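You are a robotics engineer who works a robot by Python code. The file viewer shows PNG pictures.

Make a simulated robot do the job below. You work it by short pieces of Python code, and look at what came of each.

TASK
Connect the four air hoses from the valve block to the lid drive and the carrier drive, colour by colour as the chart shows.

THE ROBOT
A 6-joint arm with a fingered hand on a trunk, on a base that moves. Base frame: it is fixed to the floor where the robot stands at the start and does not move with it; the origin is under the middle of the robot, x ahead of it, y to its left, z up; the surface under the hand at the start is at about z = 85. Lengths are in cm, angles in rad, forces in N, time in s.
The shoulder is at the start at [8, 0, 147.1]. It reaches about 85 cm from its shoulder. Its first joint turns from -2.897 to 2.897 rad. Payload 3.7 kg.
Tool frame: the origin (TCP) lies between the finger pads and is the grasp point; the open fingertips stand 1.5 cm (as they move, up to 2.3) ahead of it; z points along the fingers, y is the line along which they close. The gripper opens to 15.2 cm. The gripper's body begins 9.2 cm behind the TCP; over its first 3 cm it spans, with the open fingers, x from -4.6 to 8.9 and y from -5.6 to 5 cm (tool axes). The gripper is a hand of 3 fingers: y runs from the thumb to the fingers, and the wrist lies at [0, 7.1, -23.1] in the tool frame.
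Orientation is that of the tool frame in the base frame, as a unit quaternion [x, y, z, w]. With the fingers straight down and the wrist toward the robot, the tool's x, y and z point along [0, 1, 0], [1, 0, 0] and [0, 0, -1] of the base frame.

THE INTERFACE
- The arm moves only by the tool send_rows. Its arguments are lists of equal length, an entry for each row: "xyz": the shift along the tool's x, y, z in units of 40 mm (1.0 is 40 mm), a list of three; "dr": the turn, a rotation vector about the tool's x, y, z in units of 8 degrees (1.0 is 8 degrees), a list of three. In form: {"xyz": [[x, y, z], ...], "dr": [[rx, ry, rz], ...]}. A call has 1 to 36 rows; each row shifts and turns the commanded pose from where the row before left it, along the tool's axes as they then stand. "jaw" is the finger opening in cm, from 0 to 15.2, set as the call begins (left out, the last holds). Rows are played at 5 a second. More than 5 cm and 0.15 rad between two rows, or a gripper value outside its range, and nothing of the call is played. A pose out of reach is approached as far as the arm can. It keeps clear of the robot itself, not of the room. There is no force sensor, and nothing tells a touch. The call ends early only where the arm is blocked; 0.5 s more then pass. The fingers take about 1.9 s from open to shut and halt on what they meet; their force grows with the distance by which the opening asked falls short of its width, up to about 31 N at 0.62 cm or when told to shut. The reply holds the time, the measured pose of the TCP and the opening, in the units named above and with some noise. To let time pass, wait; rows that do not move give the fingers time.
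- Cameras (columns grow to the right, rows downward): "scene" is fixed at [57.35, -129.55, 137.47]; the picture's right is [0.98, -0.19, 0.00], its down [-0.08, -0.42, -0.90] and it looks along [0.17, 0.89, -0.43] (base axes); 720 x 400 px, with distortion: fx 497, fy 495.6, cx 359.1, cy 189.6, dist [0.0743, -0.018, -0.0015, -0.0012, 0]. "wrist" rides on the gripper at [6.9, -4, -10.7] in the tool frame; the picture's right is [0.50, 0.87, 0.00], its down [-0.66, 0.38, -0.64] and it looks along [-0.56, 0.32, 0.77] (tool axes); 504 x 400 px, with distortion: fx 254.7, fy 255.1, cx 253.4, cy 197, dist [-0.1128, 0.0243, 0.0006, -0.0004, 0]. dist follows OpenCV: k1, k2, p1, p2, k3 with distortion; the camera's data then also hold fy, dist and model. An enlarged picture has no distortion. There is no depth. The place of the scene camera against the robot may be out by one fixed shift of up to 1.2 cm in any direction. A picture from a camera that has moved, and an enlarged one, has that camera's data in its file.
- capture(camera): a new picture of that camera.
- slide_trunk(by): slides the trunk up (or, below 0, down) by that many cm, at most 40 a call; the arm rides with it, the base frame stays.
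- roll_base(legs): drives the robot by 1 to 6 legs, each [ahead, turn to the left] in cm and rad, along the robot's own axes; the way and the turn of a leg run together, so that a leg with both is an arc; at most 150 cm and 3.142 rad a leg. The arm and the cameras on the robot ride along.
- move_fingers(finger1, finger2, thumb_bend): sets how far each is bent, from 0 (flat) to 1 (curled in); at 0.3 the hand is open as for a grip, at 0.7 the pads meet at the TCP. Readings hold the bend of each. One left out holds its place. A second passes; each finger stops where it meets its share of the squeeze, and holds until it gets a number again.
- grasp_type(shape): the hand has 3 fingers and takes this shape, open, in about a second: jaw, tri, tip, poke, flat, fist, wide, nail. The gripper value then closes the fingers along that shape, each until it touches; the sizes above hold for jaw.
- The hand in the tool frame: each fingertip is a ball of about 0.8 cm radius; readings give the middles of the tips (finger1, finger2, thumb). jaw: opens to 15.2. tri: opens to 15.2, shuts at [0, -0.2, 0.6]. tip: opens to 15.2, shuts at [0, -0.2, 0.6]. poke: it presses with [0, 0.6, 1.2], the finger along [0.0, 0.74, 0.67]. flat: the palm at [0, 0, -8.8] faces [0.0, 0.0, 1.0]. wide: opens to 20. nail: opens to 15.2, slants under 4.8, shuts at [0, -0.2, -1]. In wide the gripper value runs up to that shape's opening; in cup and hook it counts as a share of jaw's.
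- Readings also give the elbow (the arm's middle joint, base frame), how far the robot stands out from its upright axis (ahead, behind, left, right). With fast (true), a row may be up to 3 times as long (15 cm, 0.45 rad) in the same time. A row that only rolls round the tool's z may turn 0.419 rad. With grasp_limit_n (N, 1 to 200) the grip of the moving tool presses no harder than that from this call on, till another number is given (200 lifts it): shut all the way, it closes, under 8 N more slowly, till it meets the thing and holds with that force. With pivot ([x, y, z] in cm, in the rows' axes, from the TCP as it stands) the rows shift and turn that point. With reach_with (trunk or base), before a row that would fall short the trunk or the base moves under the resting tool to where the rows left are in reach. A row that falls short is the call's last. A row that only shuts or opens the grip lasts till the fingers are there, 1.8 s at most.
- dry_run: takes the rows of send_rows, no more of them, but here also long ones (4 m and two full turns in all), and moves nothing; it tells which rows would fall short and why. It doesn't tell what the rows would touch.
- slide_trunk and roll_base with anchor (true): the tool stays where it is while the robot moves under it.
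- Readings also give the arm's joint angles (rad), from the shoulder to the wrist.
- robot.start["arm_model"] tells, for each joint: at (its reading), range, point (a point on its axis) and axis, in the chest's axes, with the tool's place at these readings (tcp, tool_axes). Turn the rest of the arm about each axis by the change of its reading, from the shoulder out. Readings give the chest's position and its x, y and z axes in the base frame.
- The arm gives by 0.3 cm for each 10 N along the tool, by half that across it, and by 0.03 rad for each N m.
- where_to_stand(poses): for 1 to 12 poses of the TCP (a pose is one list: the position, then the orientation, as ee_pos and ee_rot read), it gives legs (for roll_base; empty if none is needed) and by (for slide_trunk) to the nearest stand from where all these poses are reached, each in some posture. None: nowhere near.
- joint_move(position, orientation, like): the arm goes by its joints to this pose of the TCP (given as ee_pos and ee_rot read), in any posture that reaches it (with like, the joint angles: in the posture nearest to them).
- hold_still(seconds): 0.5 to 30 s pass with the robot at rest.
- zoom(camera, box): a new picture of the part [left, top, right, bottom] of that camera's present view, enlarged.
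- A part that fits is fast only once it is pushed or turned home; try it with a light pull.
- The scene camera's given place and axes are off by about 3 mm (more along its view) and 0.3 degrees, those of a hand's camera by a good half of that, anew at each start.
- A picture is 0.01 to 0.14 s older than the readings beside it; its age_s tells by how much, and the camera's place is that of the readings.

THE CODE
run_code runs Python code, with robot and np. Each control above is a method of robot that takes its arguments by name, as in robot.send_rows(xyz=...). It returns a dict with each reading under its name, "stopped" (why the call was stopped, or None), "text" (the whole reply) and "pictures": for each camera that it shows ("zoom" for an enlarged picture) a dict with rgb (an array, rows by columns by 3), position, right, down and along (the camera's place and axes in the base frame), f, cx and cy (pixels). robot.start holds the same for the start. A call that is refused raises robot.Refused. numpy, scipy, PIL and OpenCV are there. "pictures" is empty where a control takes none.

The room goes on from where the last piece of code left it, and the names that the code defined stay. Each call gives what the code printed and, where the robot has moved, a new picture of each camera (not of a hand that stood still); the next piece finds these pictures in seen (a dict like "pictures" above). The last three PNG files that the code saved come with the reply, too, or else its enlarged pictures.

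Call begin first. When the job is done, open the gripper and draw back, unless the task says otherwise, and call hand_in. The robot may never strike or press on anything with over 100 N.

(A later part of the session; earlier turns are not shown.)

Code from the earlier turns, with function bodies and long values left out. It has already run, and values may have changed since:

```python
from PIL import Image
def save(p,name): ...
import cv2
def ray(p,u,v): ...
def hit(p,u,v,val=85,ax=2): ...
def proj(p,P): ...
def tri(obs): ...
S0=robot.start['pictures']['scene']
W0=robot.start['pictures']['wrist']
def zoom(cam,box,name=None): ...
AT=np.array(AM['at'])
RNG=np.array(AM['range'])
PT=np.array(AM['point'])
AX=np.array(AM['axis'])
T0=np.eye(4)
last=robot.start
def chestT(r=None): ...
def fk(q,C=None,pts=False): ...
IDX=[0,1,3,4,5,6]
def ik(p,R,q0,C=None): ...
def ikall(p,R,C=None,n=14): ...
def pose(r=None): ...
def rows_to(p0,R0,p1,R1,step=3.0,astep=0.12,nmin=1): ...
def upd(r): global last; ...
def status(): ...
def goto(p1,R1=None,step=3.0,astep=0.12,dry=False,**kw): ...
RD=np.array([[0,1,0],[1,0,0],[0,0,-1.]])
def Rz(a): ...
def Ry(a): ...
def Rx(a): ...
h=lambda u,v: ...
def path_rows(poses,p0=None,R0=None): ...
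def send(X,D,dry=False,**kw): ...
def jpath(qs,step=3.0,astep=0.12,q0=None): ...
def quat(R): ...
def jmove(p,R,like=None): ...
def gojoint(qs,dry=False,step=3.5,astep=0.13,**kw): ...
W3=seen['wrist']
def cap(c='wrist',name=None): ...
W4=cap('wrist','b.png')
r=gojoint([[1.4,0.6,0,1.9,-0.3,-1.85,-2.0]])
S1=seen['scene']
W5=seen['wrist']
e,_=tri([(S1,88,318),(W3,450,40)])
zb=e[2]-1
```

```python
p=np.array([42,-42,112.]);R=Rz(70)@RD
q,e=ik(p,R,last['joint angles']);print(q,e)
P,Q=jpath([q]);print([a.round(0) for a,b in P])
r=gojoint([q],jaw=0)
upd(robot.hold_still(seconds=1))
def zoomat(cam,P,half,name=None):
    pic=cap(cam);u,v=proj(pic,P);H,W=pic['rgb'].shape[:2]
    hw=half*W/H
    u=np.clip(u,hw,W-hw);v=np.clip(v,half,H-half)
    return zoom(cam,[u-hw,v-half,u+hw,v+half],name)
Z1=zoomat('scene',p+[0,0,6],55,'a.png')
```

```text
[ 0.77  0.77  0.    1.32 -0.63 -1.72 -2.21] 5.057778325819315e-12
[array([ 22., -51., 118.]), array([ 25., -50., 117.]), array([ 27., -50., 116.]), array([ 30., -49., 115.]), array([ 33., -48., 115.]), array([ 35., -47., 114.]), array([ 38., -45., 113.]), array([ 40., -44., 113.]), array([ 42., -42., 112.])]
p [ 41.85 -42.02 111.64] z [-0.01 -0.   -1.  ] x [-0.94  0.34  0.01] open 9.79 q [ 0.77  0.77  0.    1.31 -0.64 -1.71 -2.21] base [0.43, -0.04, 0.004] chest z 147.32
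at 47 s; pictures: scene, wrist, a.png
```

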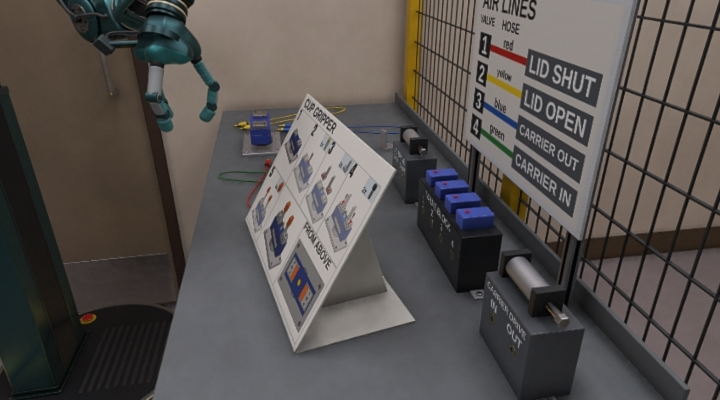

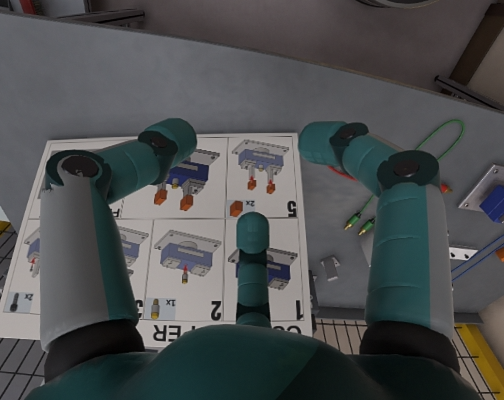

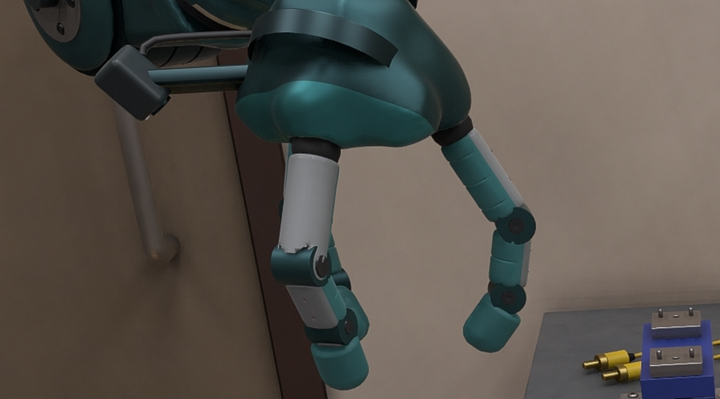

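```python
def jaw(j,**kw):
    r=upd(robot.send_rows(xyz=[[0,0,0]],dr=[[0,0,0]],jaw=j,**kw));return r
def fing(f1=None,f2=None,th=None):
    kw={k:float(v) for k,v in dict(finger1=f1,finger2=f2,thumb_bend=th).items() if v is not None}
    r=upd(robot.move_fingers(**kw));print(r['bend'],r['fingertips'],r['opening']);return r
def rectify(pic,ang,rr=(-3,9),zz=(-14,3),s=40):
    p,R=pose();e=np.array([np.cos(np.radians(ang)),np.sin(np.radians(ang)),0])
    a=np.arange(rr[0],rr[1],1/s);b=np.arange(zz[0],zz[1],1/s);A,B=np.meshgrid(a,b)
    Pw=p+(A[...,None]*e+B[...,None]*np.array([0,0,1.]))@R.T
    d=Pw-pic['position'];zc=d@pic['along']
    U=(d@pic['right'])/zc*pic['f']+pic['cx'];V=(d@pic['down'])/zc*pic['f']+pic['cy']
    im=cv2.remap(pic['rgb'],U.astype(np.float32),V.astype(np.float32),cv2.INTER_CUBIC)
    im=np.ascontiguousarray(im)
    for k in range(int(rr[0]),int(rr[1])):
        x=int((k-rr[0])*s);cv2.line(im,(x,0),(x,im.shape[0]),(255,255,0) if k==0 else (150,150,150),1)
    for k in range(int(zz[0]),int(zz[1])):
        y=int((k-zz[0])*s);cv2.line(im,(0,y),(im.shape[1],y),(255,255,0) if k==0 else (150,150,150),1)
    return im
r=jaw(0);print(r['fingertips'])
p,R=pose()
ims=[]
Z=zoomat('scene',p+[0,0,5.5],52);ims.append(rectify(Z,150));save(Z,'b.png')
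for b in (0.8,1.0):
    fing(0.4,b,0.4);fing(None,b,None)
    Z=zoomat('scene',p+[0,0,5.5],52);ims.append(rectify(Z,150))
Image.fromarray(np.hstack(ims)).save('a.png')
```

```text
[[0.53, 0.27, 0.53], [-0.56, 0.28, 0.68], [0.05, -0.61, 0.63]]
[0.48, 0.8, 0.42] [[4.37, 2.44, 0.94], [0.73, -0.46, -0.83], [0.01, -6.46, 0.53]] 8.44
[0.4, 0.8, 0.42] [[5.6, 3.21, 0.68], [0.73, -0.46, -0.83], [0.01, -6.46, 0.53]] 9.69
[0.4, 0.96, 0.36] [[5.6, 3.21, 0.68], [1.96, -1.03, -3.97], [0.01, -6.46, 0.53]] 9.74
[0.4, 1.0, 0.35] [[5.6, 3.21, 0.68], [1.94, -1.07, -4.69], [0.03, -5.49, 0.36]] 8.85
at 55 s; pictures: scene, wrist, b.png, a.png
```

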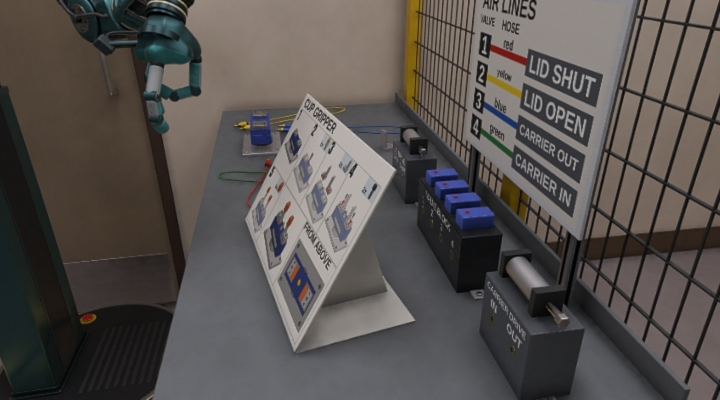

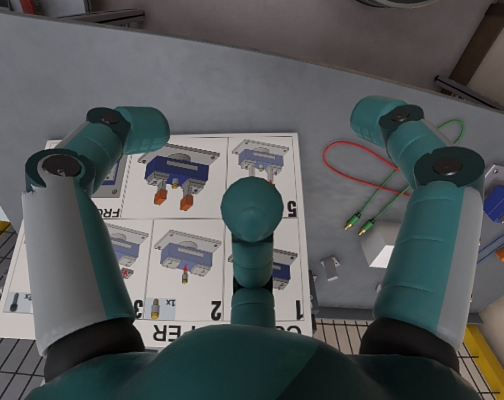

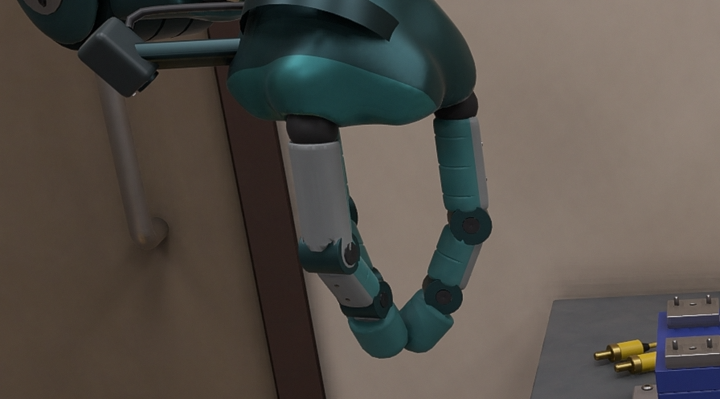

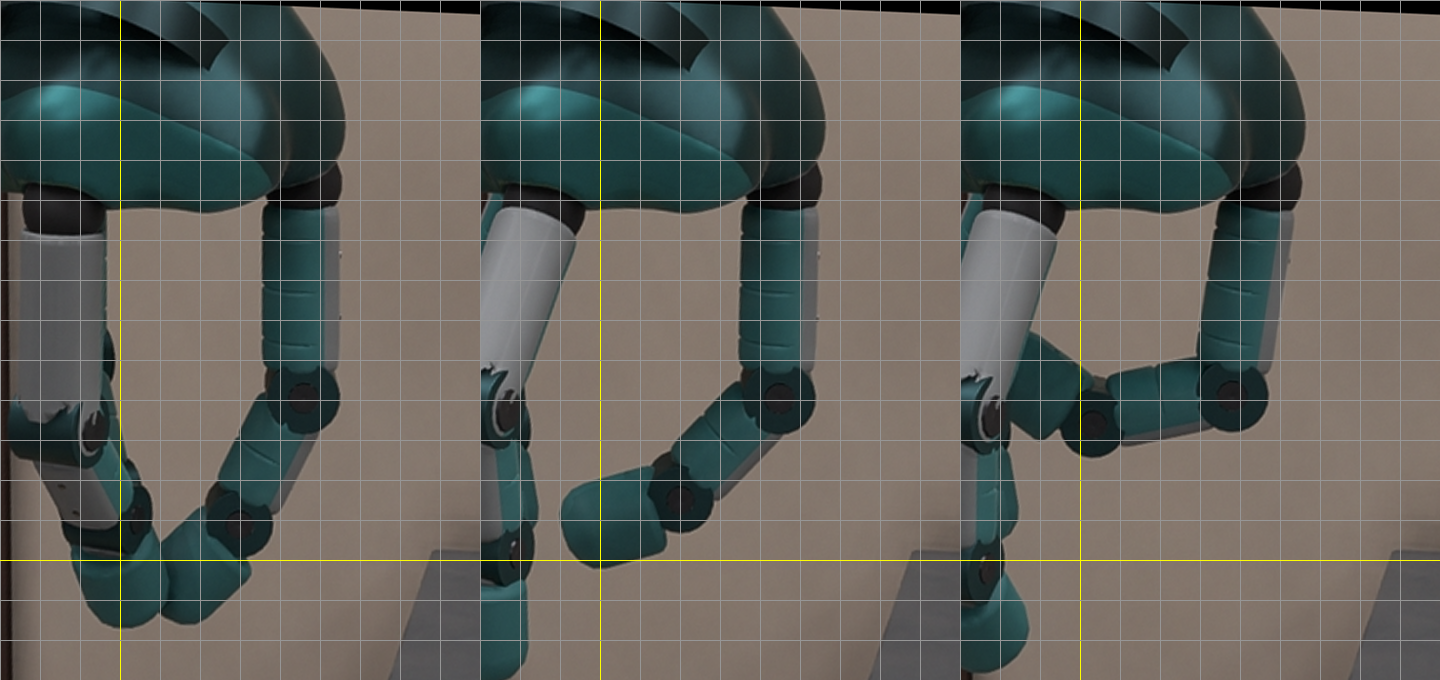

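```python
fing(0.4,0.4,0.4);fing(0.4,0.4,0.4);fing(0.4,0.4,1.0);fing(0.4,0.4,1.0)
for b in (0.5,0.55,0.58,0.6,0.62,0.64,0.66,0.68,0.7,0.72,0.6):
    fing(b,b,None)
fing(0.64,0.64,None)
w=cap('wrist');p,R=pose()
im=w['rgb'].copy()
for t in (15,25):
  for s in (-2.2,-1,0,1.5,2.2,3.55):
    P=p+R@(np.array([0,0.91,0.6])+s*np.array([0,np.cos(np.radians(t)),np.sin(np.radians(t))]))
    u,v=proj(w,P);cv2.circle(im,(int(u),int(v)),2,(255,255,0) if t==15 else (255,0,0),-1)
Image.fromarray(im).resize((1008,800)).save('a.png')
```

```text
[0.4, 0.66, 0.43] [[5.6, 3.21, 0.68], [-1.82, 0.99, -0.01], [-0.04, -6.29, 0.54]] 9.41
[0.4, 0.41, 0.42] [[5.6, 3.21, 0.68], [-5.64, 3.25, 0.55], [-0.07, -6.49, 0.55]] 9.71
[0.4, 0.4, 0.8] [[5.6, 3.21, 0.68], [-5.64, 3.25, 0.55], [-0.02, 1.78, -2.21]] 4.95
[0.4, 0.4, 1.0] [[5.6, 3.21, 0.68], [-5.64, 3.25, 0.55], [-0.03, 2.87, -4.26]] 5.87
[0.5, 0.5, 1.0] [[3.96, 2.31, 0.49], [-4.07, 2.29, 0.61], [-0.04, 3.02, -4.07]] 4.67
[0.55, 0.55, 1.0] [[3.26, 1.87, 0.59], [-3.21, 1.84, 0.6], [-0.04, 3.02, -4.07]] 4.29
[0.57, 0.57, 1.0] [[2.87, 1.77, 0.57], [-2.92, 1.69, 0.57], [-0.04, 3.02, -4.07]] 4.13
[0.6, 0.6, 1.0] [[2.4, 1.43, 0.62], [-2.38, 1.37, 0.59], [-0.04, 3.02, -4.07]] 3.98
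[0.62, 0.62, 1.0] [[2.13, 1.2, 0.6], [-2.07, 1.17, 0.6], [-0.04, 3.02, -4.07]] 3.86
[0.64, 0.64, 1.0] [[1.78, 1.01, 0.61], [-1.73, 0.93, 0.62], [-0.04, 3.02, -4.07]] 3.8
[0.66, 0.66, 1.0] [[1.37, 0.84, 0.58], [-1.42, 0.74, 0.69], [-0.04, 3.02, -4.07]] 3.82
[0.68, 0.68, 1.0] [[1.12, 0.56, 0.61], [-1.1, 0.6, 0.58], [-0.06, 2.92, -4.04]] 3.85
[0.7, 0.7, 1.0] [[0.8, 0.35, 0.57], [-0.82, 0.36, 0.64], [-0.06, 2.92, -4.04]] 3.88
[0.71, 0.71, 1.0] [[0.64, 0.44, 0.48], [-0.75, 0.32, 0.56], [-0.06, 2.92, -4.04]] 3.77
[0.6, 0.6, 1.0] [[2.33, 1.34, 0.62], [-2.3, 1.16, 0.6], [-0.06, 2.92, -4.04]] 3.96
[0.64, 0.64, 1.0] [[1.71, 0.93, 0.53], [-1.67, 1.02, 0.6], [0.03, 2.98, -3.98]] 3.74
at 71 s; pictures: scene, wrist, a.png
```

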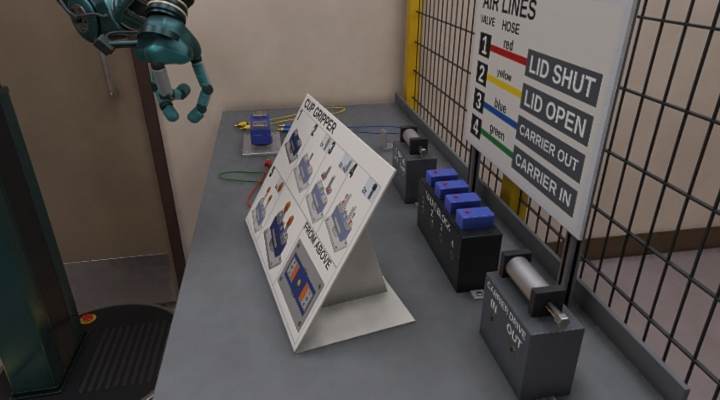

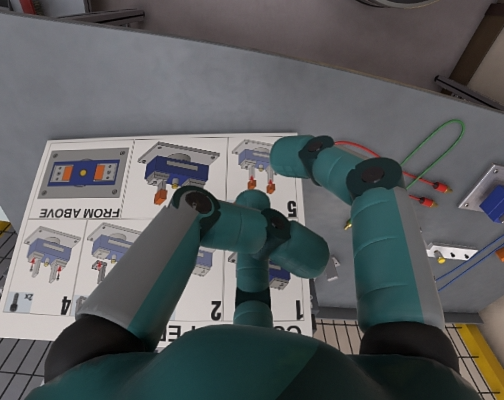

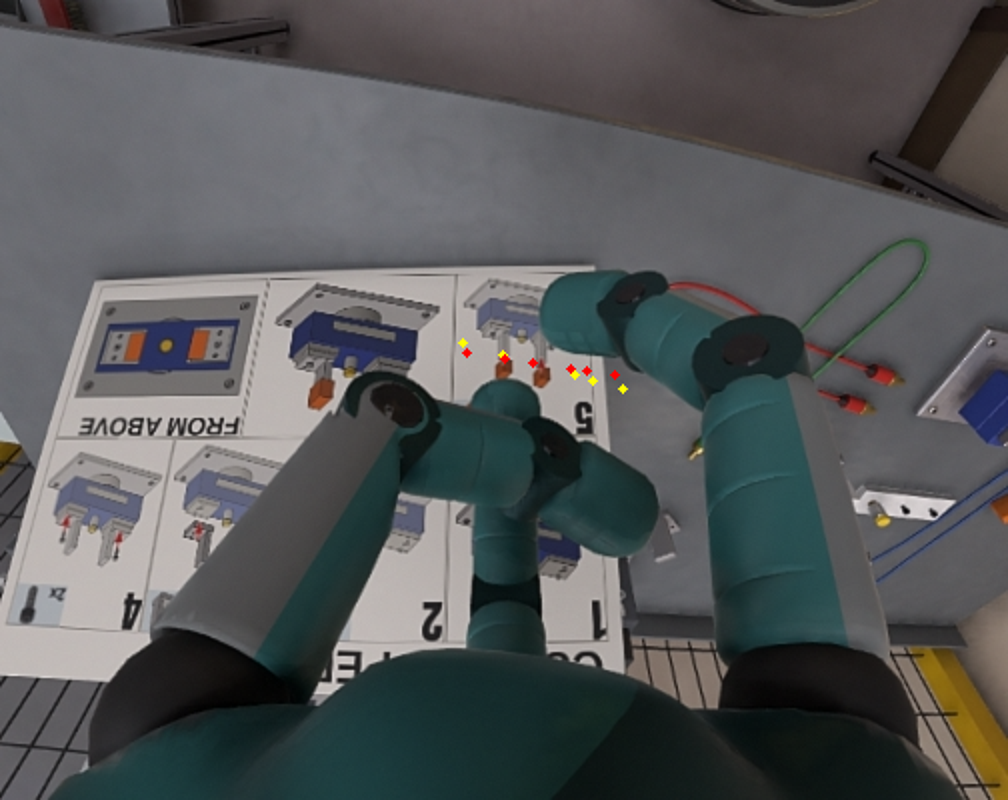

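```python
for b in (0.9,0.85,0.8,0.76):
    fing(None,None,b);fing(None,None,b)
fing(None,None,0.88)
upd(robot.slide_trunk(by=-14));status()
Z=zoom('scene',[0,0,300,167]);im=Z['rgb'].copy()
T,Pj=fk(np.array(last['joint angles']),pts=True)
for P in list(Pj[3:])+[T[:3,3]]:
    u,v=proj(Z,P);d=(P-Z['position'])@Z['along'];cv2.circle(im,(int(u),int(v)),int(5*Z['f']/d),(255,255,0),1)
Image.fromarray(im).resize((1440,800)).save('a.png')
```

```text
[0.64, 0.64, 0.91] [[1.71, 0.93, 0.53], [-1.67, 1.02, 0.6], [0.04, 2.2, -2.22]] 1.98
[0.64, 0.64, 0.92] [[1.71, 0.93, 0.53], [-1.67, 1.02, 0.6], [0.04, 2.2, -2.22]] 1.98
[0.64, 0.64, 0.9] [[1.71, 0.93, 0.53], [-1.67, 1.02, 0.6], [0.05, 1.66, -1.85]] 1.49
[0.64, 0.64, 0.86] [[1.71, 0.93, 0.53], [-1.67, 1.02, 0.6], [-0.04, 1.81, -1.87]] 1.5
[0.64, 0.64, 0.84] [[1.71, 0.93, 0.53], [-1.67, 1.02, 0.6], [-0.01, 1.18, -1.48]] 1.16
[0.64, 0.64, 0.85] [[1.71, 0.93, 0.53], [-1.67, 1.02, 0.6], [-0.07, 1.15, -1.3]] 1.02
[0.64, 0.64, 0.78] [[1.71, 0.93, 0.53], [-1.67, 1.02, 0.6], [-0.06, 0.73, -0.68]] 0.69
[0.64, 0.64, 0.79] [[1.71, 0.93, 0.53], [-1.67, 1.02, 0.6], [0.03, 0.75, -0.92]] 0.79
[0.64, 0.64, 0.89] [[1.71, 0.93, 0.53], [-1.67, 1.02, 0.6], [0.04, 1.97, -1.98]] 1.77
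p [ 41.8  -42.12  97.73] z [-0.01 -0.   -1.  ] x [-0.94  0.34  0.  ] open 1.66 q [ 0.77  0.77  0.    1.31 -0.64 -1.71 -2.21] base [0.43, -0.04, 0.004] chest z 133.08
at 84 s; pictures: scene, wrist, a.png
```

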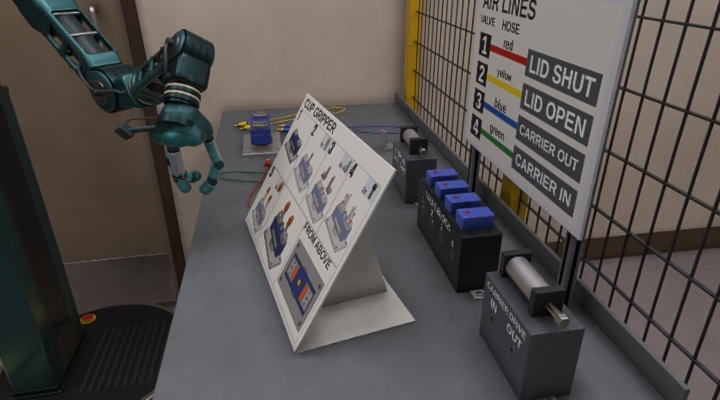

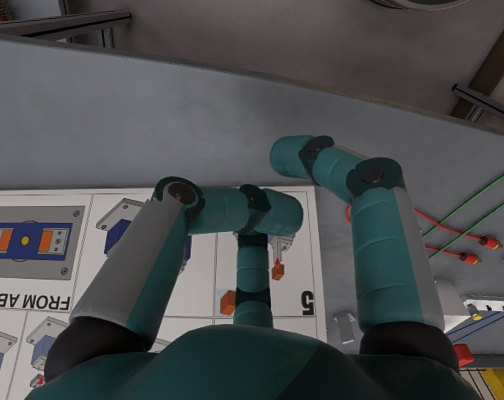

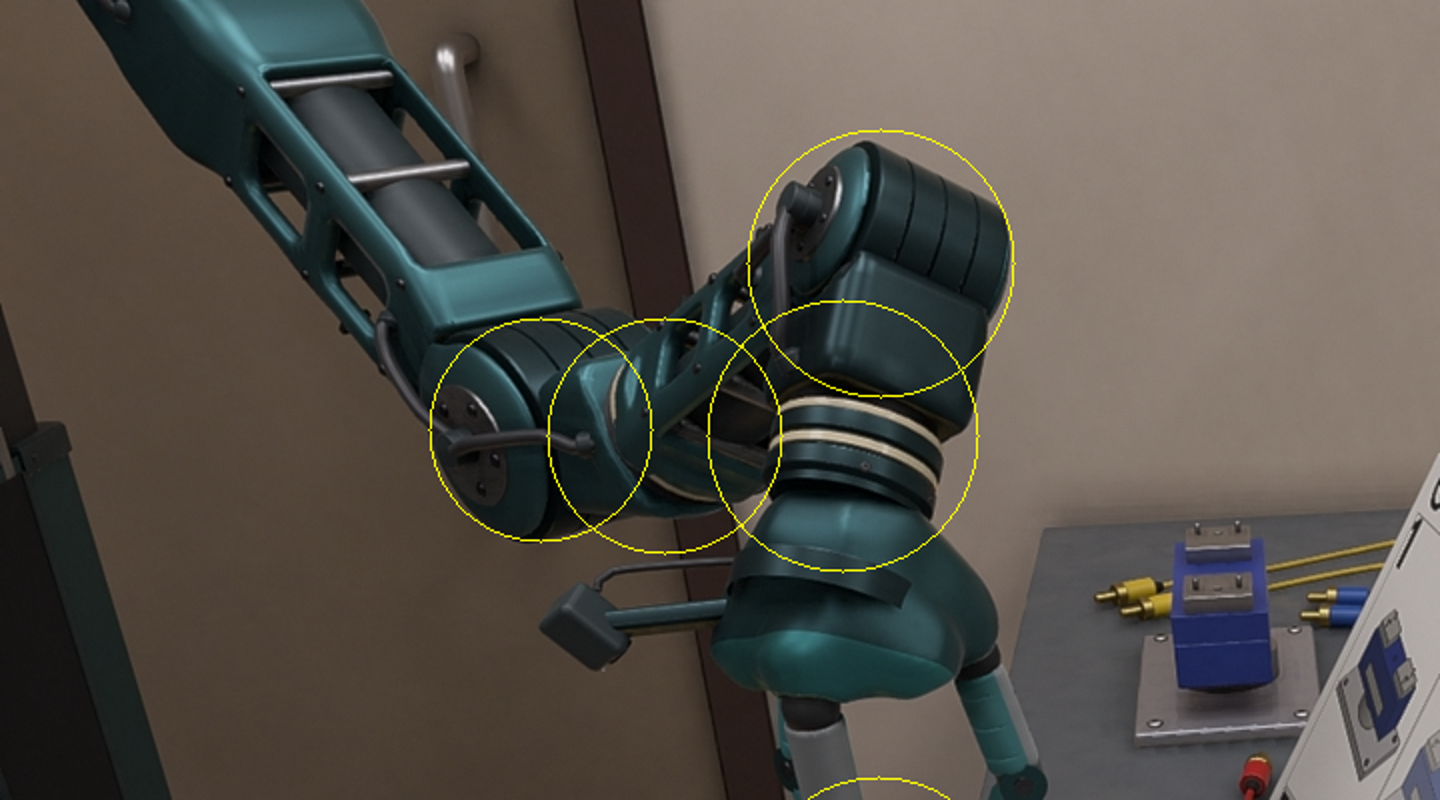

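```python
from scipy.spatial import cKDTree
upd(robot.slide_trunk(by=14));status()
def quadpts(a,b,c,d,n=0.7):
    a,b,c,d=map(np.array,(a,b,c,d))
    nu=int(np.linalg.norm(b-a)/n)+2;nv=int(np.linalg.norm(d-a)/n)+2
    U,V=np.meshgrid(np.linspace(0,1,nu),np.linspace(0,1,nv));U=U.reshape(-1,1);V=V.reshape(-1,1)
    return a*(1-U)*(1-V)+b*U*(1-V)+c*U*V+d*(1-U)*V
print('strut',hit(S0,387,291),hit(S0,322,311),tri([(S0,367,236),(W0,296,175)]))
signP=np.vstack([quadpts((50.7,-33.3,85),(58.5,-74.4,85),(73.2,-71.6,111.7),(65.1,-30.7,111.7)),
   quadpts((69.8,-37,85),(75.8,-64,85),(68.5,-65.5,105),(63,-38,105))])
signT=cKDTree(signP)
BOX=dict(table=((39,107),(-91,52),(82,85)),valve=((87,96),(-63.6,-39),(85,95.3)),valves=((87.8,95),(-63,-40),(95,98.6)),
 lid=((87,95),(-30.2,-17.3),(85,95.4)),lidc=((88.5,94),(-34,-17),(95,100)),car=((87,95),(-86.2,-73),(85,95)),carc=((88.3,94),(-90,-73),(95,99.5)),
 board=((98,101),(-78,-25),(102,160)),fence=((106,110),(-95,55),(0,230)),wbox=((65.6,73.3),(-11.9,-1.4),(85,94.3)),lever=((64,77),(-9,-3.5),(94,101)),
 fix=((51,57.5),(7,25),(85,97)),fixp=((48.4,59.5),(4.7,23),(85,86.2)),wall=((-100,110),(54,60),(0,250)),brk=((79.5,84),(-18,-13),(85,90)),hold=((70,76),(6,22),(85,90)))
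def hand_spheres(T,b=0.64):
    L=[]
    r0=0.8+(0.7-b)*19
    for ang in (30,150):
        e=np.array([np.cos(np.radians(ang)),np.sin(np.radians(ang)),0]);k=np.array([0,0,1.])
        pts=[(r0,0.6,0.8),(r0+0.55,0,0.95),(r0+1.2,-1.0,0.95),(r0*0.8+2.2,-2.5,1.0),(r0*0.6+3.2,-4.1,1.1),(r0*0.3+3.4,-6.5,1.1)]
        L+=[(*(e*r+k*z),rad) for r,z,rad in pts]
    L+=[(0,2,-2,0.9),(0,-0.5,-2.2,1.0),(0,-3.3,-4.1,1.1),(0,-3.6,-6.5,1.1)]
    L+=[(3.1,1.8,-10.8,2.1),(-3.1,1.8,-10.8,2.1),(0,-3.6,-10.8,2.1),(0,0,-13,4.3),(0,2,-17,3.8),(7.3,-4.2,-11.3,2.0),(5,-2.9,-11.8,1)]
    L=np.array(L);return np.c_[L[:,:3]@T[:3,:3].T+T[:3,3],L[:,3]]
def arm_spheres(q,C):
    T,P=fk(q,C,True);L=[]
    for a,b,r in ((1,3,5.5),(3,4,4.8),(4,5,4.2),(5,6,4.2)):
        for s in np.linspace(0,1,8):L.append((*(P[a]*(1-s)+P[b]*s),r))
    return T,np.array(L)
def sdf(S,skip=()):
    out={}
    out['sign']=(signT.query(S[:,:3])[0]-S[:,3]).min()
    for n,b in BOX.items():
        if n in skip:continue
        b=np.array(b);d=np.maximum(b[:,0]-S[:,:3],S[:,:3]-b[:,1])
        out[n]=(np.linalg.norm(np.maximum(d,0),axis=1)+np.minimum(d.max(1),0)-S[:,3]).min()
    return out
def clear(q,C=None,b=0.64,n=3,skip=()):
    T,A=arm_spheres(q,chestT() if C is None else C)
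    a=sdf(A,skip);h=sdf(hand_spheres(T,b),skip)
    al=[('arm-'+k,round(float(v),1)) for k,v in a.items()]+[('hand-'+k,round(float(v),1)) for k,v in h.items()]
    return sorted(al,key=lambda x:x[1])[:n]
def mkC(x,y,h,z=147.5):
    C=np.eye(4);C[:3,:3]=Rz(np.degrees(h));C[:3,3]=(x-0.3,y,z);return C
G=np.array([0,0.91,0.6])
def Rg(yaw,t):return Rz(yaw)@Ry(-t)@RD
def tcp_for(pinch,R):return np.array(pinch,float)-R@G
QN=np.array([0,0.8,0,0.9,0,-1.5,0])
for t in (15,):
 for bx,by,h in ((24,-50,0),(26,-50,0),(28,-50,0),(30,-50,0)):
  for y in (-43,-60):
    C=mkC(bx,by,h);R=Rg(0,t)
    for P in ((84.8,y,89.6),(82.3,y,89.6),(82.3,y,100),(80,y,115)):
        q,e=ik(tcp_for(P,R),R,QN,C);print(t,bx,P,q,round(e,2),clear(q,C,n=4,skip=('table',)))
```

```text
p [ 42.04 -42.01 111.72] z [-0. -0. -1.] x [-0.94  0.34  0.  ] open 1.66 q [ 0.77  0.77  0.    1.32 -0.64 -1.72 -2.22] base [0.43, -0.04, 0.004] chest z 146.88
strut [ 74.91 -62.18  85.  ] [ 63.37 -65.32  85.  ] (array([ 73.8 , -40.24,  81.79]), array([2.38, 2.38]))
15 24 (84.8, -43, 89.6) [-0.13  0.9   0.    0.24  0.06 -1.51  0.12] 1.61 [('hand-valve', 2.0), ('hand-valves', 3.1), ('arm-sign', 4.7), ('hand-lidc', 6.2)]
15 24 (82.3, -43, 89.6) [-0.14  0.89  0.    0.24  0.06 -1.55  0.12] 0.15 [('hand-valve', 3.5), ('arm-sign', 4.2), ('hand-valves', 4.5), ('hand-sign', 6.1)]
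15 24 (82.3, -43, 100) [-0.14  0.86  0.    0.66  0.06 -2.01  0.16] 2.52 [('hand-valves', 2.6), ('hand-valve', 3.6), ('hand-lidc', 6.0), ('arm-sign', 7.5)]
15 24 (80, -43, 115) [-0.15  1.37  0.    0.03  0.07 -2.01  0.18] 7.9 [('arm-board', 3.5), ('hand-board', 8.4), ('arm-fence', 11.5), ('hand-valves', 12.6)]
15 24 (84.8, -60, 89.6) [ 0.19  0.9   0.    0.24 -0.08 -1.5  -0.16] 1.9 [('hand-valve', 2.2), ('hand-valves', 3.3), ('arm-sign', 3.5), ('hand-sign', 3.8)]
15 24 (82.3, -60, 89.6) [ 0.2   0.89  0.    0.24 -0.08 -1.54 -0.18] 0.44 [('hand-sign', 2.6), ('arm-sign', 2.9), ('hand-valve', 3.7), ('hand-valves', 4.7)]
15 24 (82.3, -60, 100) [ 0.2   0.85  0.    0.68 -0.09 -2.01 -0.22] 2.11 [('hand-valves', 2.9), ('hand-valve', 3.9), ('hand-sign', 4.3), ('arm-sign', 7.4)]
15 24 (80, -60, 115) [ 0.21  1.37  0.    0.03 -0.1  -2.01 -0.26] 7.41 [('arm-board', 4.1), ('hand-board', 9.0), ('hand-sign', 9.8), ('arm-fence', 12.1)]
15 26 (84.8, -43, 89.6) [-0.14  0.89  0.    0.24  0.06 -1.54  0.12] 0.44 [('hand-valve', 1.2), ('hand-valves', 2.2), ('arm-sign', 5.1), ('hand-lidc', 5.5)]
15 26 (82.3, -43, 89.6) [-0.14  0.68  0.    0.67  0.06 -1.78  0.14] 0.0 [('arm-sign', 1.2), ('hand-valve', 3.4), ('hand-valves', 4.4), ('hand-sign', 6.2)]
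15 26 (82.3, -43, 100) [-0.14  0.88  0.    0.59  0.07 -2.01  0.17] 3.94 [('hand-valves', 1.6), ('hand-valve', 2.5), ('hand-lidc', 5.1), ('arm-board', 6.4)]
15 26 (80, -43, 115) [-0.16  1.35  0.    0.03  0.07 -2.01  0.2 ] 9.52 [('arm-board', 1.7), ('hand-board', 6.8), ('arm-fence', 9.7), ('hand-valves', 11.6)]
15 26 (84.8, -60, 89.6) [ 0.19  0.89  0.    0.24 -0.08 -1.53 -0.17] 0.73 [('hand-valve', 1.4), ('hand-valves', 2.4), ('arm-sign', 3.9), ('hand-sign', 4.7)]
15 26 (82.3, -60, 89.6) [ 0.2   0.71  0.    0.6  -0.09 -1.74 -0.2 ] 0.0 [('arm-sign', 1.1), ('hand-sign', 3.0), ('hand-valve', 3.4), ('hand-valves', 4.4)]
15 26 (82.3, -60, 100) [ 0.21  0.86  0.    0.63 -0.1  -2.01 -0.24] 3.53 [('hand-valves', 1.9), ('hand-valve', 2.8), ('hand-sign', 5.6), ('arm-board', 7.2)]
15 26 (80, -60, 115) [ 0.22  1.35  0.    0.03 -0.1  -2.01 -0.28] 8.98 [('arm-board', 2.4), ('hand-board', 7.4), ('arm-fence', 10.4), ('hand-sign', 10.6)]
15 28 (84.8, -43, 89.6) [-0.14  0.71  0.    0.61  0.06 -1.75  0.14] 0.0 [('hand-valve', 0.9), ('hand-valves', 1.9), ('arm-sign', 2.0), ('hand-lidc', 5.3)]
15 28 (82.3, -43, 89.6) [-0.15  0.57  0.    0.88  0.07 -1.88  0.16] 0.0 [('arm-sign', 0.0), ('hand-valve', 3.4), ('hand-valves', 4.4), ('hand-sign', 6.2)]
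15 28 (82.3, -43, 100) [-0.15  0.91  0.    0.5   0.07 -2.01  0.17] 5.3 [('hand-valves', 0.8), ('hand-valve', 1.8), ('arm-board', 4.3), ('hand-lidc', 4.4)]
15 28 (80, -43, 115) [-0.17  1.33  0.    0.03  0.08 -2.01  0.22] 11.12 [('arm-board', 0.1), ('hand-board', 5.2), ('arm-fence', 8.1), ('hand-valves', 10.6)]
15 28 (84.8, -60, 89.6) [ 0.2   0.76  0.    0.52 -0.09 -1.7  -0.19] 0.0 [('hand-valve', 0.9), ('hand-valves', 1.9), ('arm-sign', 2.3), ('hand-sign', 5.3)]
15 28 (82.3, -60, 89.6) [ 0.21  0.6   0.    0.83 -0.09 -1.85 -0.22] 0.0 [('arm-sign', 0.0), ('hand-sign', 3.0), ('hand-valve', 3.4), ('hand-valves', 4.4)]
15 28 (82.3, -60, 100) [ 0.22  0.89  0.    0.55 -0.1  -2.01 -0.25] 4.9 [('hand-valves', 1.1), ('hand-valve', 1.9), ('arm-board', 5.1), ('hand-sign', 6.8)]
15 28 (80, -60, 115) [ 0.24  1.34  0.    0.03 -0.11 -2.01 -0.31] 10.56 [('arm-board', 0.8), ('hand-board', 5.9), ('arm-fence', 8.8), ('hand-valves', 11.0)]
15 30 (84.8, -43, 89.6) [-0.15  0.6   0.    0.83  0.07 -1.86  0.15] 0.0 [('arm-sign', 0.1), ('hand-valve', 0.9), ('hand-valves', 1.9), ('hand-lidc', 5.3)]
15 30 (82.3, -43, 89.6) [-0.16  0.49  0.    1.03  0.07 -1.95  0.17] 0.0 [('arm-sign', -0.9), ('hand-valve', 3.4), ('hand-valves', 4.4), ('hand-sign', 6.2)]
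15 30 (82.3, -43, 100) [-0.16  0.95  0.    0.41  0.07 -2.01  0.18] 6.58 [('hand-valves', 0.1), ('hand-valve', 1.3), ('arm-board', 2.3), ('hand-lidc', 3.8)]
15 30 (80, -43, 115) [-0.18  1.31  0.    0.03  0.08 -2.01  0.25] 12.72 [('arm-board', -1.6), ('hand-board', 3.7), ('arm-fence', 6.4), ('hand-valves', 9.6)]
15 30 (84.8, -60, 89.6) [ 0.21  0.62  0.    0.78 -0.09 -1.83 -0.21] 0.0 [('arm-sign', 0.7), ('hand-valve', 0.9), ('hand-valves', 1.9), ('hand-sign', 5.3)]
15 30 (82.3, -60, 89.6) [ 0.22  0.51  0.    0.99 -0.1  -1.92 -0.24] 0.0 [('arm-sign', -0.9), ('hand-sign', 3.0), ('hand-valve', 3.4), ('hand-valves', 4.4)]
15 30 (82.3, -60, 100) [ 0.22  0.92  0.    0.46 -0.1  -2.01 -0.25] 6.2 [('hand-valves', 0.3), ('hand-valve', 1.4), ('arm-board', 3.1), ('hand-carc', 7.4)]
15 30 (80, -60, 115) [ 0.26  1.32  0.    0.03 -0.11 -2.01 -0.34] 12.12 [('arm-board', -0.7), ('hand-board', 4.5), ('arm-fence', 7.3), ('hand-valves', 10.1)]
at 86 s; pictures: scene, wrist
```

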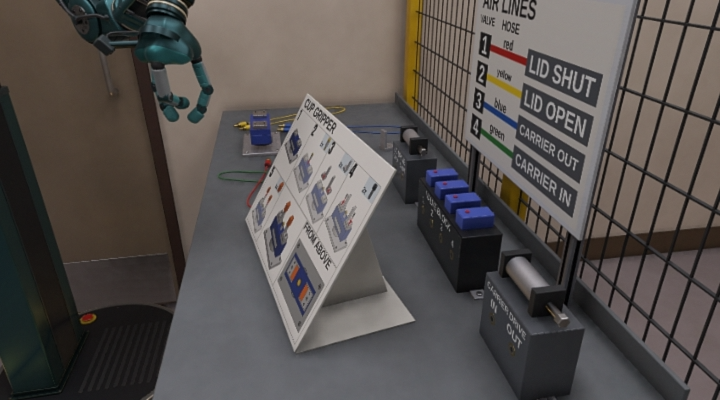

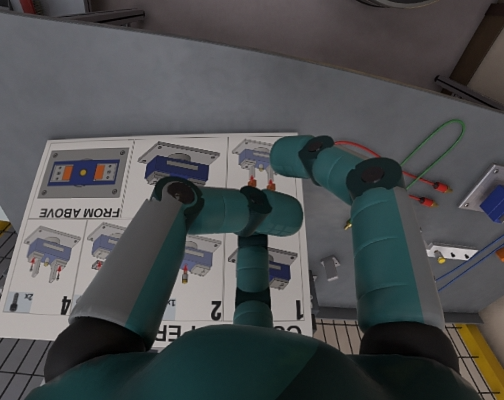

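```python
def check(qs,C=None,q0=None,skip=(),b=0.64,show=False):
    P,Q=jpath(qs,2.0,0.08,q0);best={}
    for q in Q:
        for k,v in clear(q,C,b,6,skip):
            if v<best.get(k,99):best[k]=v
    print('min clear',sorted(best.items(),key=lambda x:x[1])[:5],'end',P[-1][0],'z',P[-1][1][:,2],'zmin',min(p[2] for p,_ in P).round(1))
QC=np.array([0,0.75,0,2.1,0,-1.7,0])
qm=[0.77,0.75,0,2.1,-0.2,-1.5,-2.0]
check([qm,[0.4,0.75,0,2.1,0,-1.5,-1.0],QC])
r=gojoint([qm,[0.4,0.75,0,2.1,0,-1.5,-1.0],QC])
print(r['stands out'])
```

```text
min clear [('hand-sign', 17.9), ('arm-sign', 25.7), ('hand-table', 26.2), ('arm-fix', 27.5), ('hand-board', 32.2)] end [ 68.87   0.1  147.86] z [0.96 0.   0.27] zmin 112.7
p [ 68.71   0.12 147.89] z [ 0.96 -0.    0.27] x [0.   1.   0.01] open 1.65 q [-0.01  0.75  0.    2.1  -0.01 -1.7   0.01] base [0.43, -0.04, 0.004] chest z 146.88
[70.4, 26.8, 30.4, 30.4]
at 92 s; pictures: scene, wrist
```

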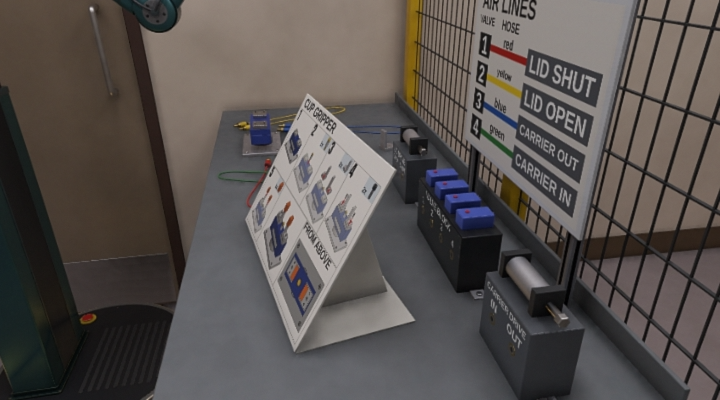

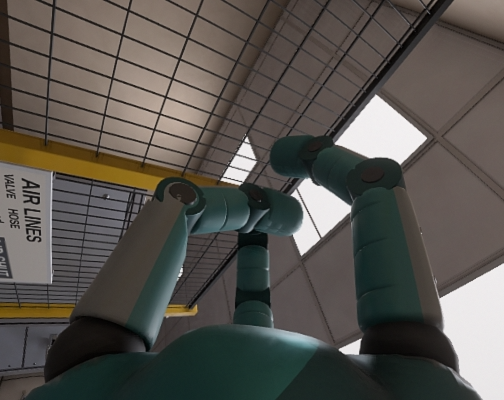

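```python
w=seen['wrist'];print(hit(w,50,168,98.5,0),hit(w,52,283,98.5,0))
QC=np.array([0,0.45,0,2.45,0,-1.95,0]);print(fk(QC,pts=True))
C=mkC(25,-48,0);print(clear(QC,C))
def drive(x,y,h,back=False,dry=False,**kw):
    x0,y0,h0=last['robot x, y, heading'];d=np.hypot(x-x0,y-y0);a=np.arctan2(y-y0,x-x0)
    if back:a+=np.pi;d=-d
    wr=lambda t:(t+np.pi)%(2*np.pi)-np.pi
    legs=[[0,wr(a-h0)],[d,0],[0,wr(h-a)]] if abs(d)>0.2 else [[0,wr(h-h0)]]
    legs=[[float(u),float(v)] for u,v in legs if abs(u)>0.1 or abs(v)>0.003]
    print('legs',np.array(legs).tolist())
    if dry or not legs:return
    r=upd(robot.roll_base(legs=legs,**kw));status();return r
r=gojoint([QC]);print(r['stands out'])
```

```text
[ 98.5  -30.75 131.79] [ 98.5  -75.57 132.28]
(array([[ -0.  ,  -0.08,   1.  ,  59.24],
       [  1.  ,  -0.  ,   0.  ,   0.09],
       [  0.  ,   1.  ,   0.08, 136.97],
       [  0.  ,   0.  ,   0.  ,   1.  ]]), array([[  8.04,   0.09, 156.71],
       [  8.04,   0.08, 146.89],
       [ 12.5 ,   0.09, 137.67],
       [ 26.04,   0.09, 117.67],
       [ 31.45,   0.09, 124.96],
       [ 35.7 ,   0.08, 142.24],
       [ 41.4 ,   0.09, 138.17]]))
[('hand-board', 12.8), ('arm-sign', 13.0), ('hand-sign', 19.6)]
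p [ 59.3   -0.2  136.81] z [ 1.   -0.    0.08] x [ 0.  1. -0.] open 1.66 q [ 0.    0.44  0.    2.45 -0.   -1.94 -0.01] base [0.43, -0.04, 0.004] chest z 146.88
[61.0, 26.8, 30.4, 30.4]
at 94 s; pictures: scene, wrist
```

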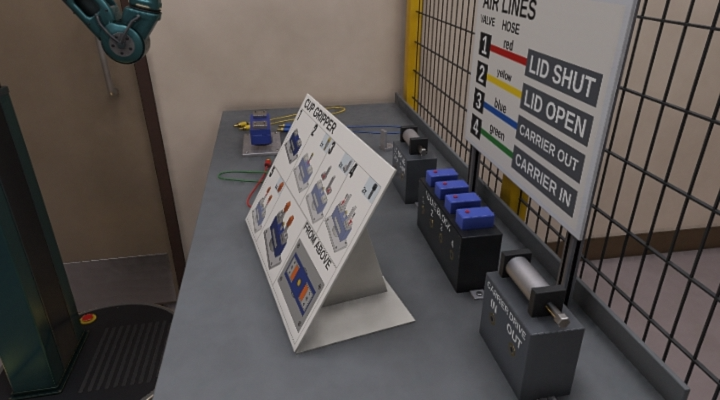

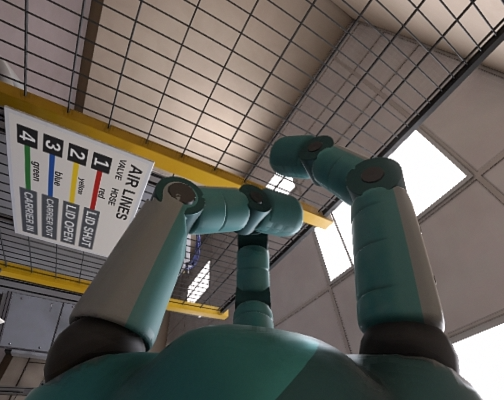

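```python
BOX['board']=((97.8,101),(-77,-30),(102,133))
r=drive(20,-46,0);print(r['text'])
```

```text
legs [[0.0, -1.1722439942235838], [49.953042950354885, 0.0], [0.0, 1.1682439942235838]]
p [ 78.85 -46.66 136.9 ] z [ 1.   -0.01  0.08] x [ 0.01  1.   -0.  ] open 1.66 q [ 0.    0.44  0.    2.45 -0.   -1.94 -0.01] base [19.62, -46.33, -0.006] chest z 146.77
t: 103.1
ee_pos: [78.85, -46.66, 136.9]
ee_rot: [0.48, 0.479, 0.517, 0.523]
opening: 1.66
shape: fingers
bend: [0.64, 0.64, 0.88]
fingertips: [[1.71, 0.93, 0.53], [-1.67, 1.02, 0.6], [0.01, 1.88, -1.91]]
joint angles: [0.002, 0.443, 0.0, 2.449, -0.003, -1.936, -0.005]
elbow: [45.59, -46.6, 117.9]
trunk travel left (down, up): [-82.9, 1.1]
robot x, y, heading: [19.62, -46.33, -0.006]
stands out: [61.0, 26.8, 30.4, 30.4]
chest position: [19.64, -46.29, 146.77]
chest axes: [[1.0, -0.0067, 0.0], [0.0067, 1.0, -0.0001], [0.0, 0.0001, 1.0]]
at 103 s; pictures: scene, wrist
```

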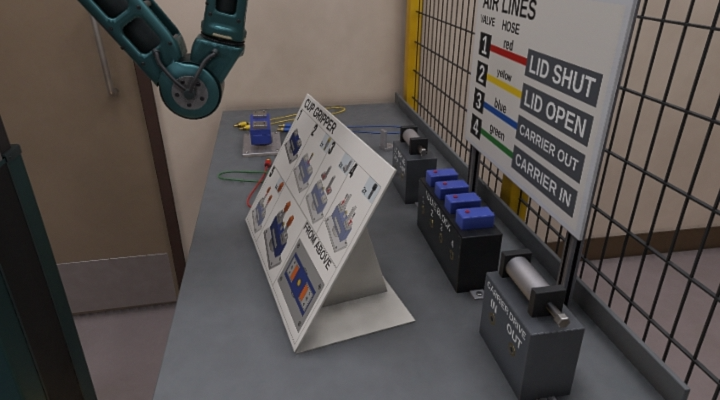

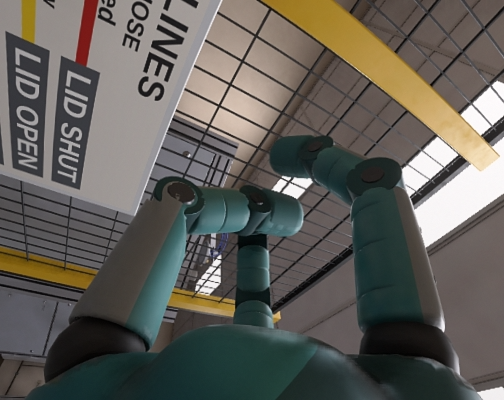

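```python
from scipy.optimize import minimize
from scipy.ndimage import map_coordinates
AXn=np.array([a/np.linalg.norm(a) if np.linalg.norm(a)>0 else a for a in AX])
def fkb(Q,C):
    Q=np.atleast_2d(Q);N=len(Q)
    R=np.broadcast_to(C[:3,:3],(N,3,3)).copy();t=np.broadcast_to(C[:3,3],(N,3)).copy();P=np.zeros((N,7,3))
    for i in range(7):
        P[:,i]=R@PT[i]+t
        if i==2:continue
        a=AXn[i];K=np.array([[0,-a[2],a[1]],[a[2],0,-a[0]],[-a[1],a[0],0]]);th=(Q[:,i]-AT[i])[:,None,None]
        M=np.eye(3)+np.sin(th)*K+(1-np.cos(th))*(K@K)
        R=R@M;t=P[:,i]-R@PT[i]
    return R@T0[:3,3]+t,R@T0[:3,:3],P
GO=np.array([20.,-100,75]);GS=(95,165,90)
def build():
    global SD
    g=np.stack(np.meshgrid(*[np.arange(n) for n in GS],indexing='ij'),-1).reshape(-1,3)+GO
    d=signT.query(g,distance_upper_bound=25)[0];d=np.minimum(d,25)
    for n,b in BOX.items():
        b=np.array(b);e=np.maximum(b[:,0]-g,g-b[:,1]);d=np.minimum(d,np.linalg.norm(np.maximum(e,0),axis=1)+np.minimum(e.max(1),0))
    SD=d.reshape(GS)
build()
LINKS=((1,3,5.5),(3,4,4.6),(4,5,3.8),(5,6,4.0))
def arm_spheres(q,C):
    T,P=fk(q,C,True);L=[]
    for a,b,r in LINKS:
        for s in np.linspace(0,1,12):L.append((*(P[a]*(1-s)+P[b]*s),r))
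    return T,np.array(L)
def clearb(Q,C,b=0.64,extra=None):
    p,R,P=fkb(Q,C);H=hand_spheres(np.eye(4),b)
    if extra is not None:H=np.vstack([H,extra])
    S=[np.einsum('nij,kj->nki',R,H[:,:3])+p[:,None]];r=[H[:,3]]
    for a,c,rad in LINKS:
        s=np.linspace(0,1,8)[None,:,None];S.append(P[:,a,None]*(1-s)+P[:,c,None]*s);r.append(np.full(8,rad))
    S=np.concatenate(S,1);r=np.concatenate(r)
    d=map_coordinates(SD,(S-GO).reshape(-1,3).T,order=1,mode='nearest').reshape(S.shape[:2])-r
    return d,p,R
LO=RNG[:,0]+0.04;HI=RNG[:,1]-0.04;LO[3]=0.5;LO[2]=HI[2]=0
PLUG=np.array([[0,0.91+s*0.966,0.6+s*0.259,r] for s,r in ((3.2,0.4),(1.8,0.9),(-0.5,0.8),(-1.6,0.5))])
def plan(q1,q0=None,C=None,N=14,margin=4.0,via=(),cost=None,b=0.64,extra=PLUG):
    q0=np.array(last['joint angles']) if q0 is None else np.array(q0);C=chestT() if C is None else C;q1=np.array(q1)
    K=np.array([q0,*via,q1]);s=np.linspace(0,len(K)-1,N+2)
    Q=np.array([np.interp(s,np.arange(len(K)),K[:,j]) for j in range(7)]).T
    W=np.array([1.5,1.5,1,0.6,0.6,0.4])
    def cst(Q):
        d,p,R=clearb(Q,C,b,extra);c=(np.maximum(0,margin-d)**2).sum(1)*0.01+(np.maximum(0,1.0-d)**2).sum(1)*0.2
        return c+(cost(p,R,Q) if cost else 0)
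    def f(x):
        Z=Q.copy();Z[1:-1,IDX]=x.reshape(N,6)
        dq=np.diff(Z[:,IDX],axis=0)*W;v=(dq**2).sum()*N*0.3;g=2*(dq[:-1]-dq[1:])*W*N*0.3
        B=np.repeat(Z[1:-1,None],7,1);h=1e-3
        for k,j in enumerate(IDX):B[:,k+1,j]+=h
        c=cst(B.reshape(-1,7)).reshape(N,7)
        return v+c[:,0].sum(),(g+(c[:,1:]-c[:,:1])/h).ravel()
    lo=np.minimum(LO,np.minimum(q0,q1));hi=np.maximum(HI,np.maximum(q0,q1))
    s=minimize(f,Q[1:-1][:,IDX].ravel(),jac=True,method='L-BFGS-B',bounds=list(zip(np.tile(lo[IDX],N),np.tile(hi[IDX],N))),options=dict(maxiter=150))
    Q[1:-1,IDX]=s.x.reshape(N,6)
    return Q
def showplan(Q,C=None,b=0.64,every=1):
    C=chestT() if C is None else C
    for q in Q[::every]:
        T=fk(q,C);print(q,T[:3,3].round(1),T[:3,2],clear(q,C,b,2))
C=chestT();R=Rg(0,20)
q1,e=ik(tcp_for((77,-48,93),R),R,QN,C);print(q1,e)
Q=plan(q1);showplan(Q)
```

```text
[ 0.03  0.55  0.    1.07 -0.01 -1.97 -0.04] 5.13231397288048e-10
[ 0.    0.44  0.    2.45 -0.   -1.94 -0.01] [ 78.9 -46.8 136.8] [ 1.   -0.01  0.08] [('arm-sign', 16.8), ('hand-sign', 18.0)]
[ 0.    0.45  0.    2.36 -0.   -1.94 -0.01] [ 80.5 -46.9 134.5] [ 1.   -0.01  0.01] [('arm-sign', 16.0), ('hand-board', 16.0)]
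[ 0.    0.47  0.    2.28 -0.   -1.94 -0.01] [ 82.  -46.9 132.1] [ 1.   -0.01 -0.06] [('hand-board', 14.3), ('arm-sign', 15.2)]
[ 0.01  0.48  0.    2.19 -0.   -1.94 -0.01] [ 83.3 -47.  129.6] [ 0.99 -0.01 -0.14] [('hand-board', 13.0), ('hand-sign', 13.9)]
[ 0.01  0.49  0.    2.11 -0.   -1.94 -0.01] [ 84.4 -47.1 127.1] [ 0.98 -0.01 -0.21] [('hand-board', 11.8), ('hand-sign', 12.7)]
[ 0.01  0.5   0.    2.02 -0.   -1.94 -0.02] [ 85.2 -47.1 124.5] [ 0.96 -0.01 -0.28] [('hand-board', 10.9), ('hand-sign', 11.4)]
[ 0.01  0.51  0.    1.94 -0.   -1.94 -0.02] [ 85.9 -47.2 121.9] [ 0.94 -0.01 -0.35] [('hand-sign', 10.2), ('hand-board', 10.2)]
[ 0.01  0.53  0.    1.85 -0.   -1.94 -0.02] [ 86.4 -47.2 119.3] [ 0.91 -0.01 -0.42] [('hand-sign', 8.9), ('hand-board', 9.7)]
[ 0.01  0.54  0.    1.76 -0.   -1.94 -0.02] [ 86.6 -47.3 116.7] [ 0.87 -0.   -0.49] [('hand-sign', 7.8), ('hand-board', 9.4)]
[ 0.01  0.55  0.    1.68 -0.   -1.94 -0.03] [ 86.6 -47.3 114.1] [ 0.83 -0.   -0.55] [('hand-sign', 6.8), ('hand-board', 9.3)]
[ 0.01  0.56  0.    1.59 -0.   -1.94 -0.03] [ 86.5 -47.3 111.5] [ 0.79 -0.   -0.61] [('hand-sign', 5.9), ('hand-board', 9.5)]
[ 0.02  0.57  0.    1.51 -0.   -1.94 -0.03] [ 86.1 -47.4 109. ] [ 0.75  0.   -0.67] [('hand-sign', 5.2), ('arm-sign', 8.6)]
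[ 0.02  0.58  0.    1.42 -0.   -1.94 -0.03] [ 85.5 -47.4 106.6] [ 0.69  0.   -0.72] [('hand-sign', 4.7), ('arm-sign', 7.5)]
[ 0.02  0.6   0.    1.34  0.   -1.94 -0.04] [ 84.7 -47.4 104.2] [ 0.64  0.01 -0.77] [('hand-sign', 3.9), ('hand-valves', 5.3)]
[ 0.02  0.61  0.    1.25  0.   -1.94 -0.04] [ 83.6 -47.4 101.8] [ 0.58  0.01 -0.82] [('hand-sign', 3.2), ('hand-valves', 3.7)]
[ 0.03  0.55  0.    1.07 -0.01 -1.97 -0.04] [ 75.9 -48.   93.3] [ 0.34  0.   -0.94] [('arm-sign', -0.2), ('hand-sign', 0.1)]
at 103 s; pictures: none, as the robot has not moved
```

```python
upd(robot.slide_trunk(by=1.0))
upd(robot.roll_base(legs=[[5.2,0]]));status()
C=chestT();R=Rg(0,17)
q1,e=ik(tcp_for((81.5,-48,92),R),R,QN,C);print(q1,e)
Q=plan(q1);showplan(Q)
```

```text
p [ 84.64 -46.84 137.76] z [ 1.   -0.01  0.08] x [ 0.01  1.   -0.  ] open 1.61 q [ 0.    0.45  0.    2.45 -0.   -1.94 -0.01] base [25.41, -46.49, -0.01] chest z 147.77
[ 0.03  0.57  0.    0.97 -0.01 -1.94 -0.04] 2.4617185171363157e-09
[ 0.    0.45  0.    2.45 -0.   -1.94 -0.01] [ 84.4 -46.9 137.8] [ 1.   -0.01  0.08] [('arm-sign', 12.6), ('hand-board', 13.3)]
[ 0.01  0.46  0.    2.35 -0.02 -1.94  0.03] [ 86.2 -48.  134.9] [ 1.   -0.05 -0.01] [('hand-board', 10.5), ('arm-sign', 12.4)]
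[ 0.02  0.46  0.    2.25 -0.04 -1.94  0.06] [ 87.7 -49.2 131.9] [ 0.99 -0.1  -0.09] [('hand-board', 8.4), ('arm-sign', 11.9)]
[ 0.03  0.47  0.    2.16 -0.06 -1.94  0.1 ] [ 88.8 -50.4 128.9] [ 0.97 -0.15 -0.18] [('hand-board', 7.1), ('arm-sign', 11.2)]
[ 0.03  0.48  0.    2.06 -0.08 -1.94  0.13] [ 89.7 -51.7 125.8] [ 0.95 -0.19 -0.26] [('hand-board', 6.2), ('arm-sign', 10.4)]
[ 0.04  0.49  0.    1.97 -0.09 -1.94  0.17] [ 90.2 -53.  122.8] [ 0.91 -0.24 -0.34] [('hand-board', 5.5), ('arm-sign', 9.7)]
[ 0.05  0.5   0.    1.87 -0.11 -1.94  0.2 ] [ 90.4 -54.2 119.8] [ 0.86 -0.28 -0.42] [('hand-board', 5.2), ('arm-sign', 9.0)]
[ 0.06  0.51  0.    1.78 -0.13 -1.94  0.24] [ 90.2 -55.4 116.7] [ 0.81 -0.33 -0.49] [('hand-board', 5.2), ('arm-sign', 8.3)]
[ 0.06  0.52  0.    1.68 -0.15 -1.94  0.28] [ 89.8 -56.6 113.8] [ 0.75 -0.37 -0.55] [('hand-board', 5.5), ('arm-sign', 7.6)]
[ 0.07  0.53  0.    1.59 -0.17 -1.94  0.31] [ 89.1 -57.8 110.9] [ 0.68 -0.41 -0.61] [('hand-board', 6.1), ('arm-sign', 6.9)]
[ 0.08  0.54  0.    1.49 -0.19 -1.94  0.35] [ 88.  -58.9 108.1] [ 0.61 -0.44 -0.66] [('arm-sign', 6.3), ('hand-board', 7.0)]
[ 0.09  0.55  0.    1.4  -0.2  -1.94  0.39] [ 86.7 -59.9 105.5] [ 0.53 -0.48 -0.7 ] [('arm-sign', 5.7), ('hand-valves', 6.0)]
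[ 0.1   0.56  0.    1.3  -0.22 -1.94  0.42] [ 85.3 -60.8 103.1] [ 0.45 -0.51 -0.74] [('hand-valves', 3.5), ('arm-sign', 5.1)]
[ 0.1   0.54  0.    1.16 -0.2  -1.97  0.44] [ 80.8 -60.5  97.6] [ 0.29 -0.49 -0.82] [('arm-sign', 3.1), ('hand-sign', 3.6)]
[ 0.08  0.55  0.    1.06 -0.13 -1.97  0.29] [ 80.3 -56.6  94.7] [ 0.28 -0.34 -0.9 ] [('arm-sign', 2.1), ('hand-valve', 3.7)]
[ 0.03  0.57  0.    0.97 -0.01 -1.94 -0.04] [ 80.5 -48.   92.3] [ 0.29 -0.   -0.96] [('arm-sign', 1.4), ('hand-valve', 4.3)]
at 105 s; pictures: scene, wrist
```

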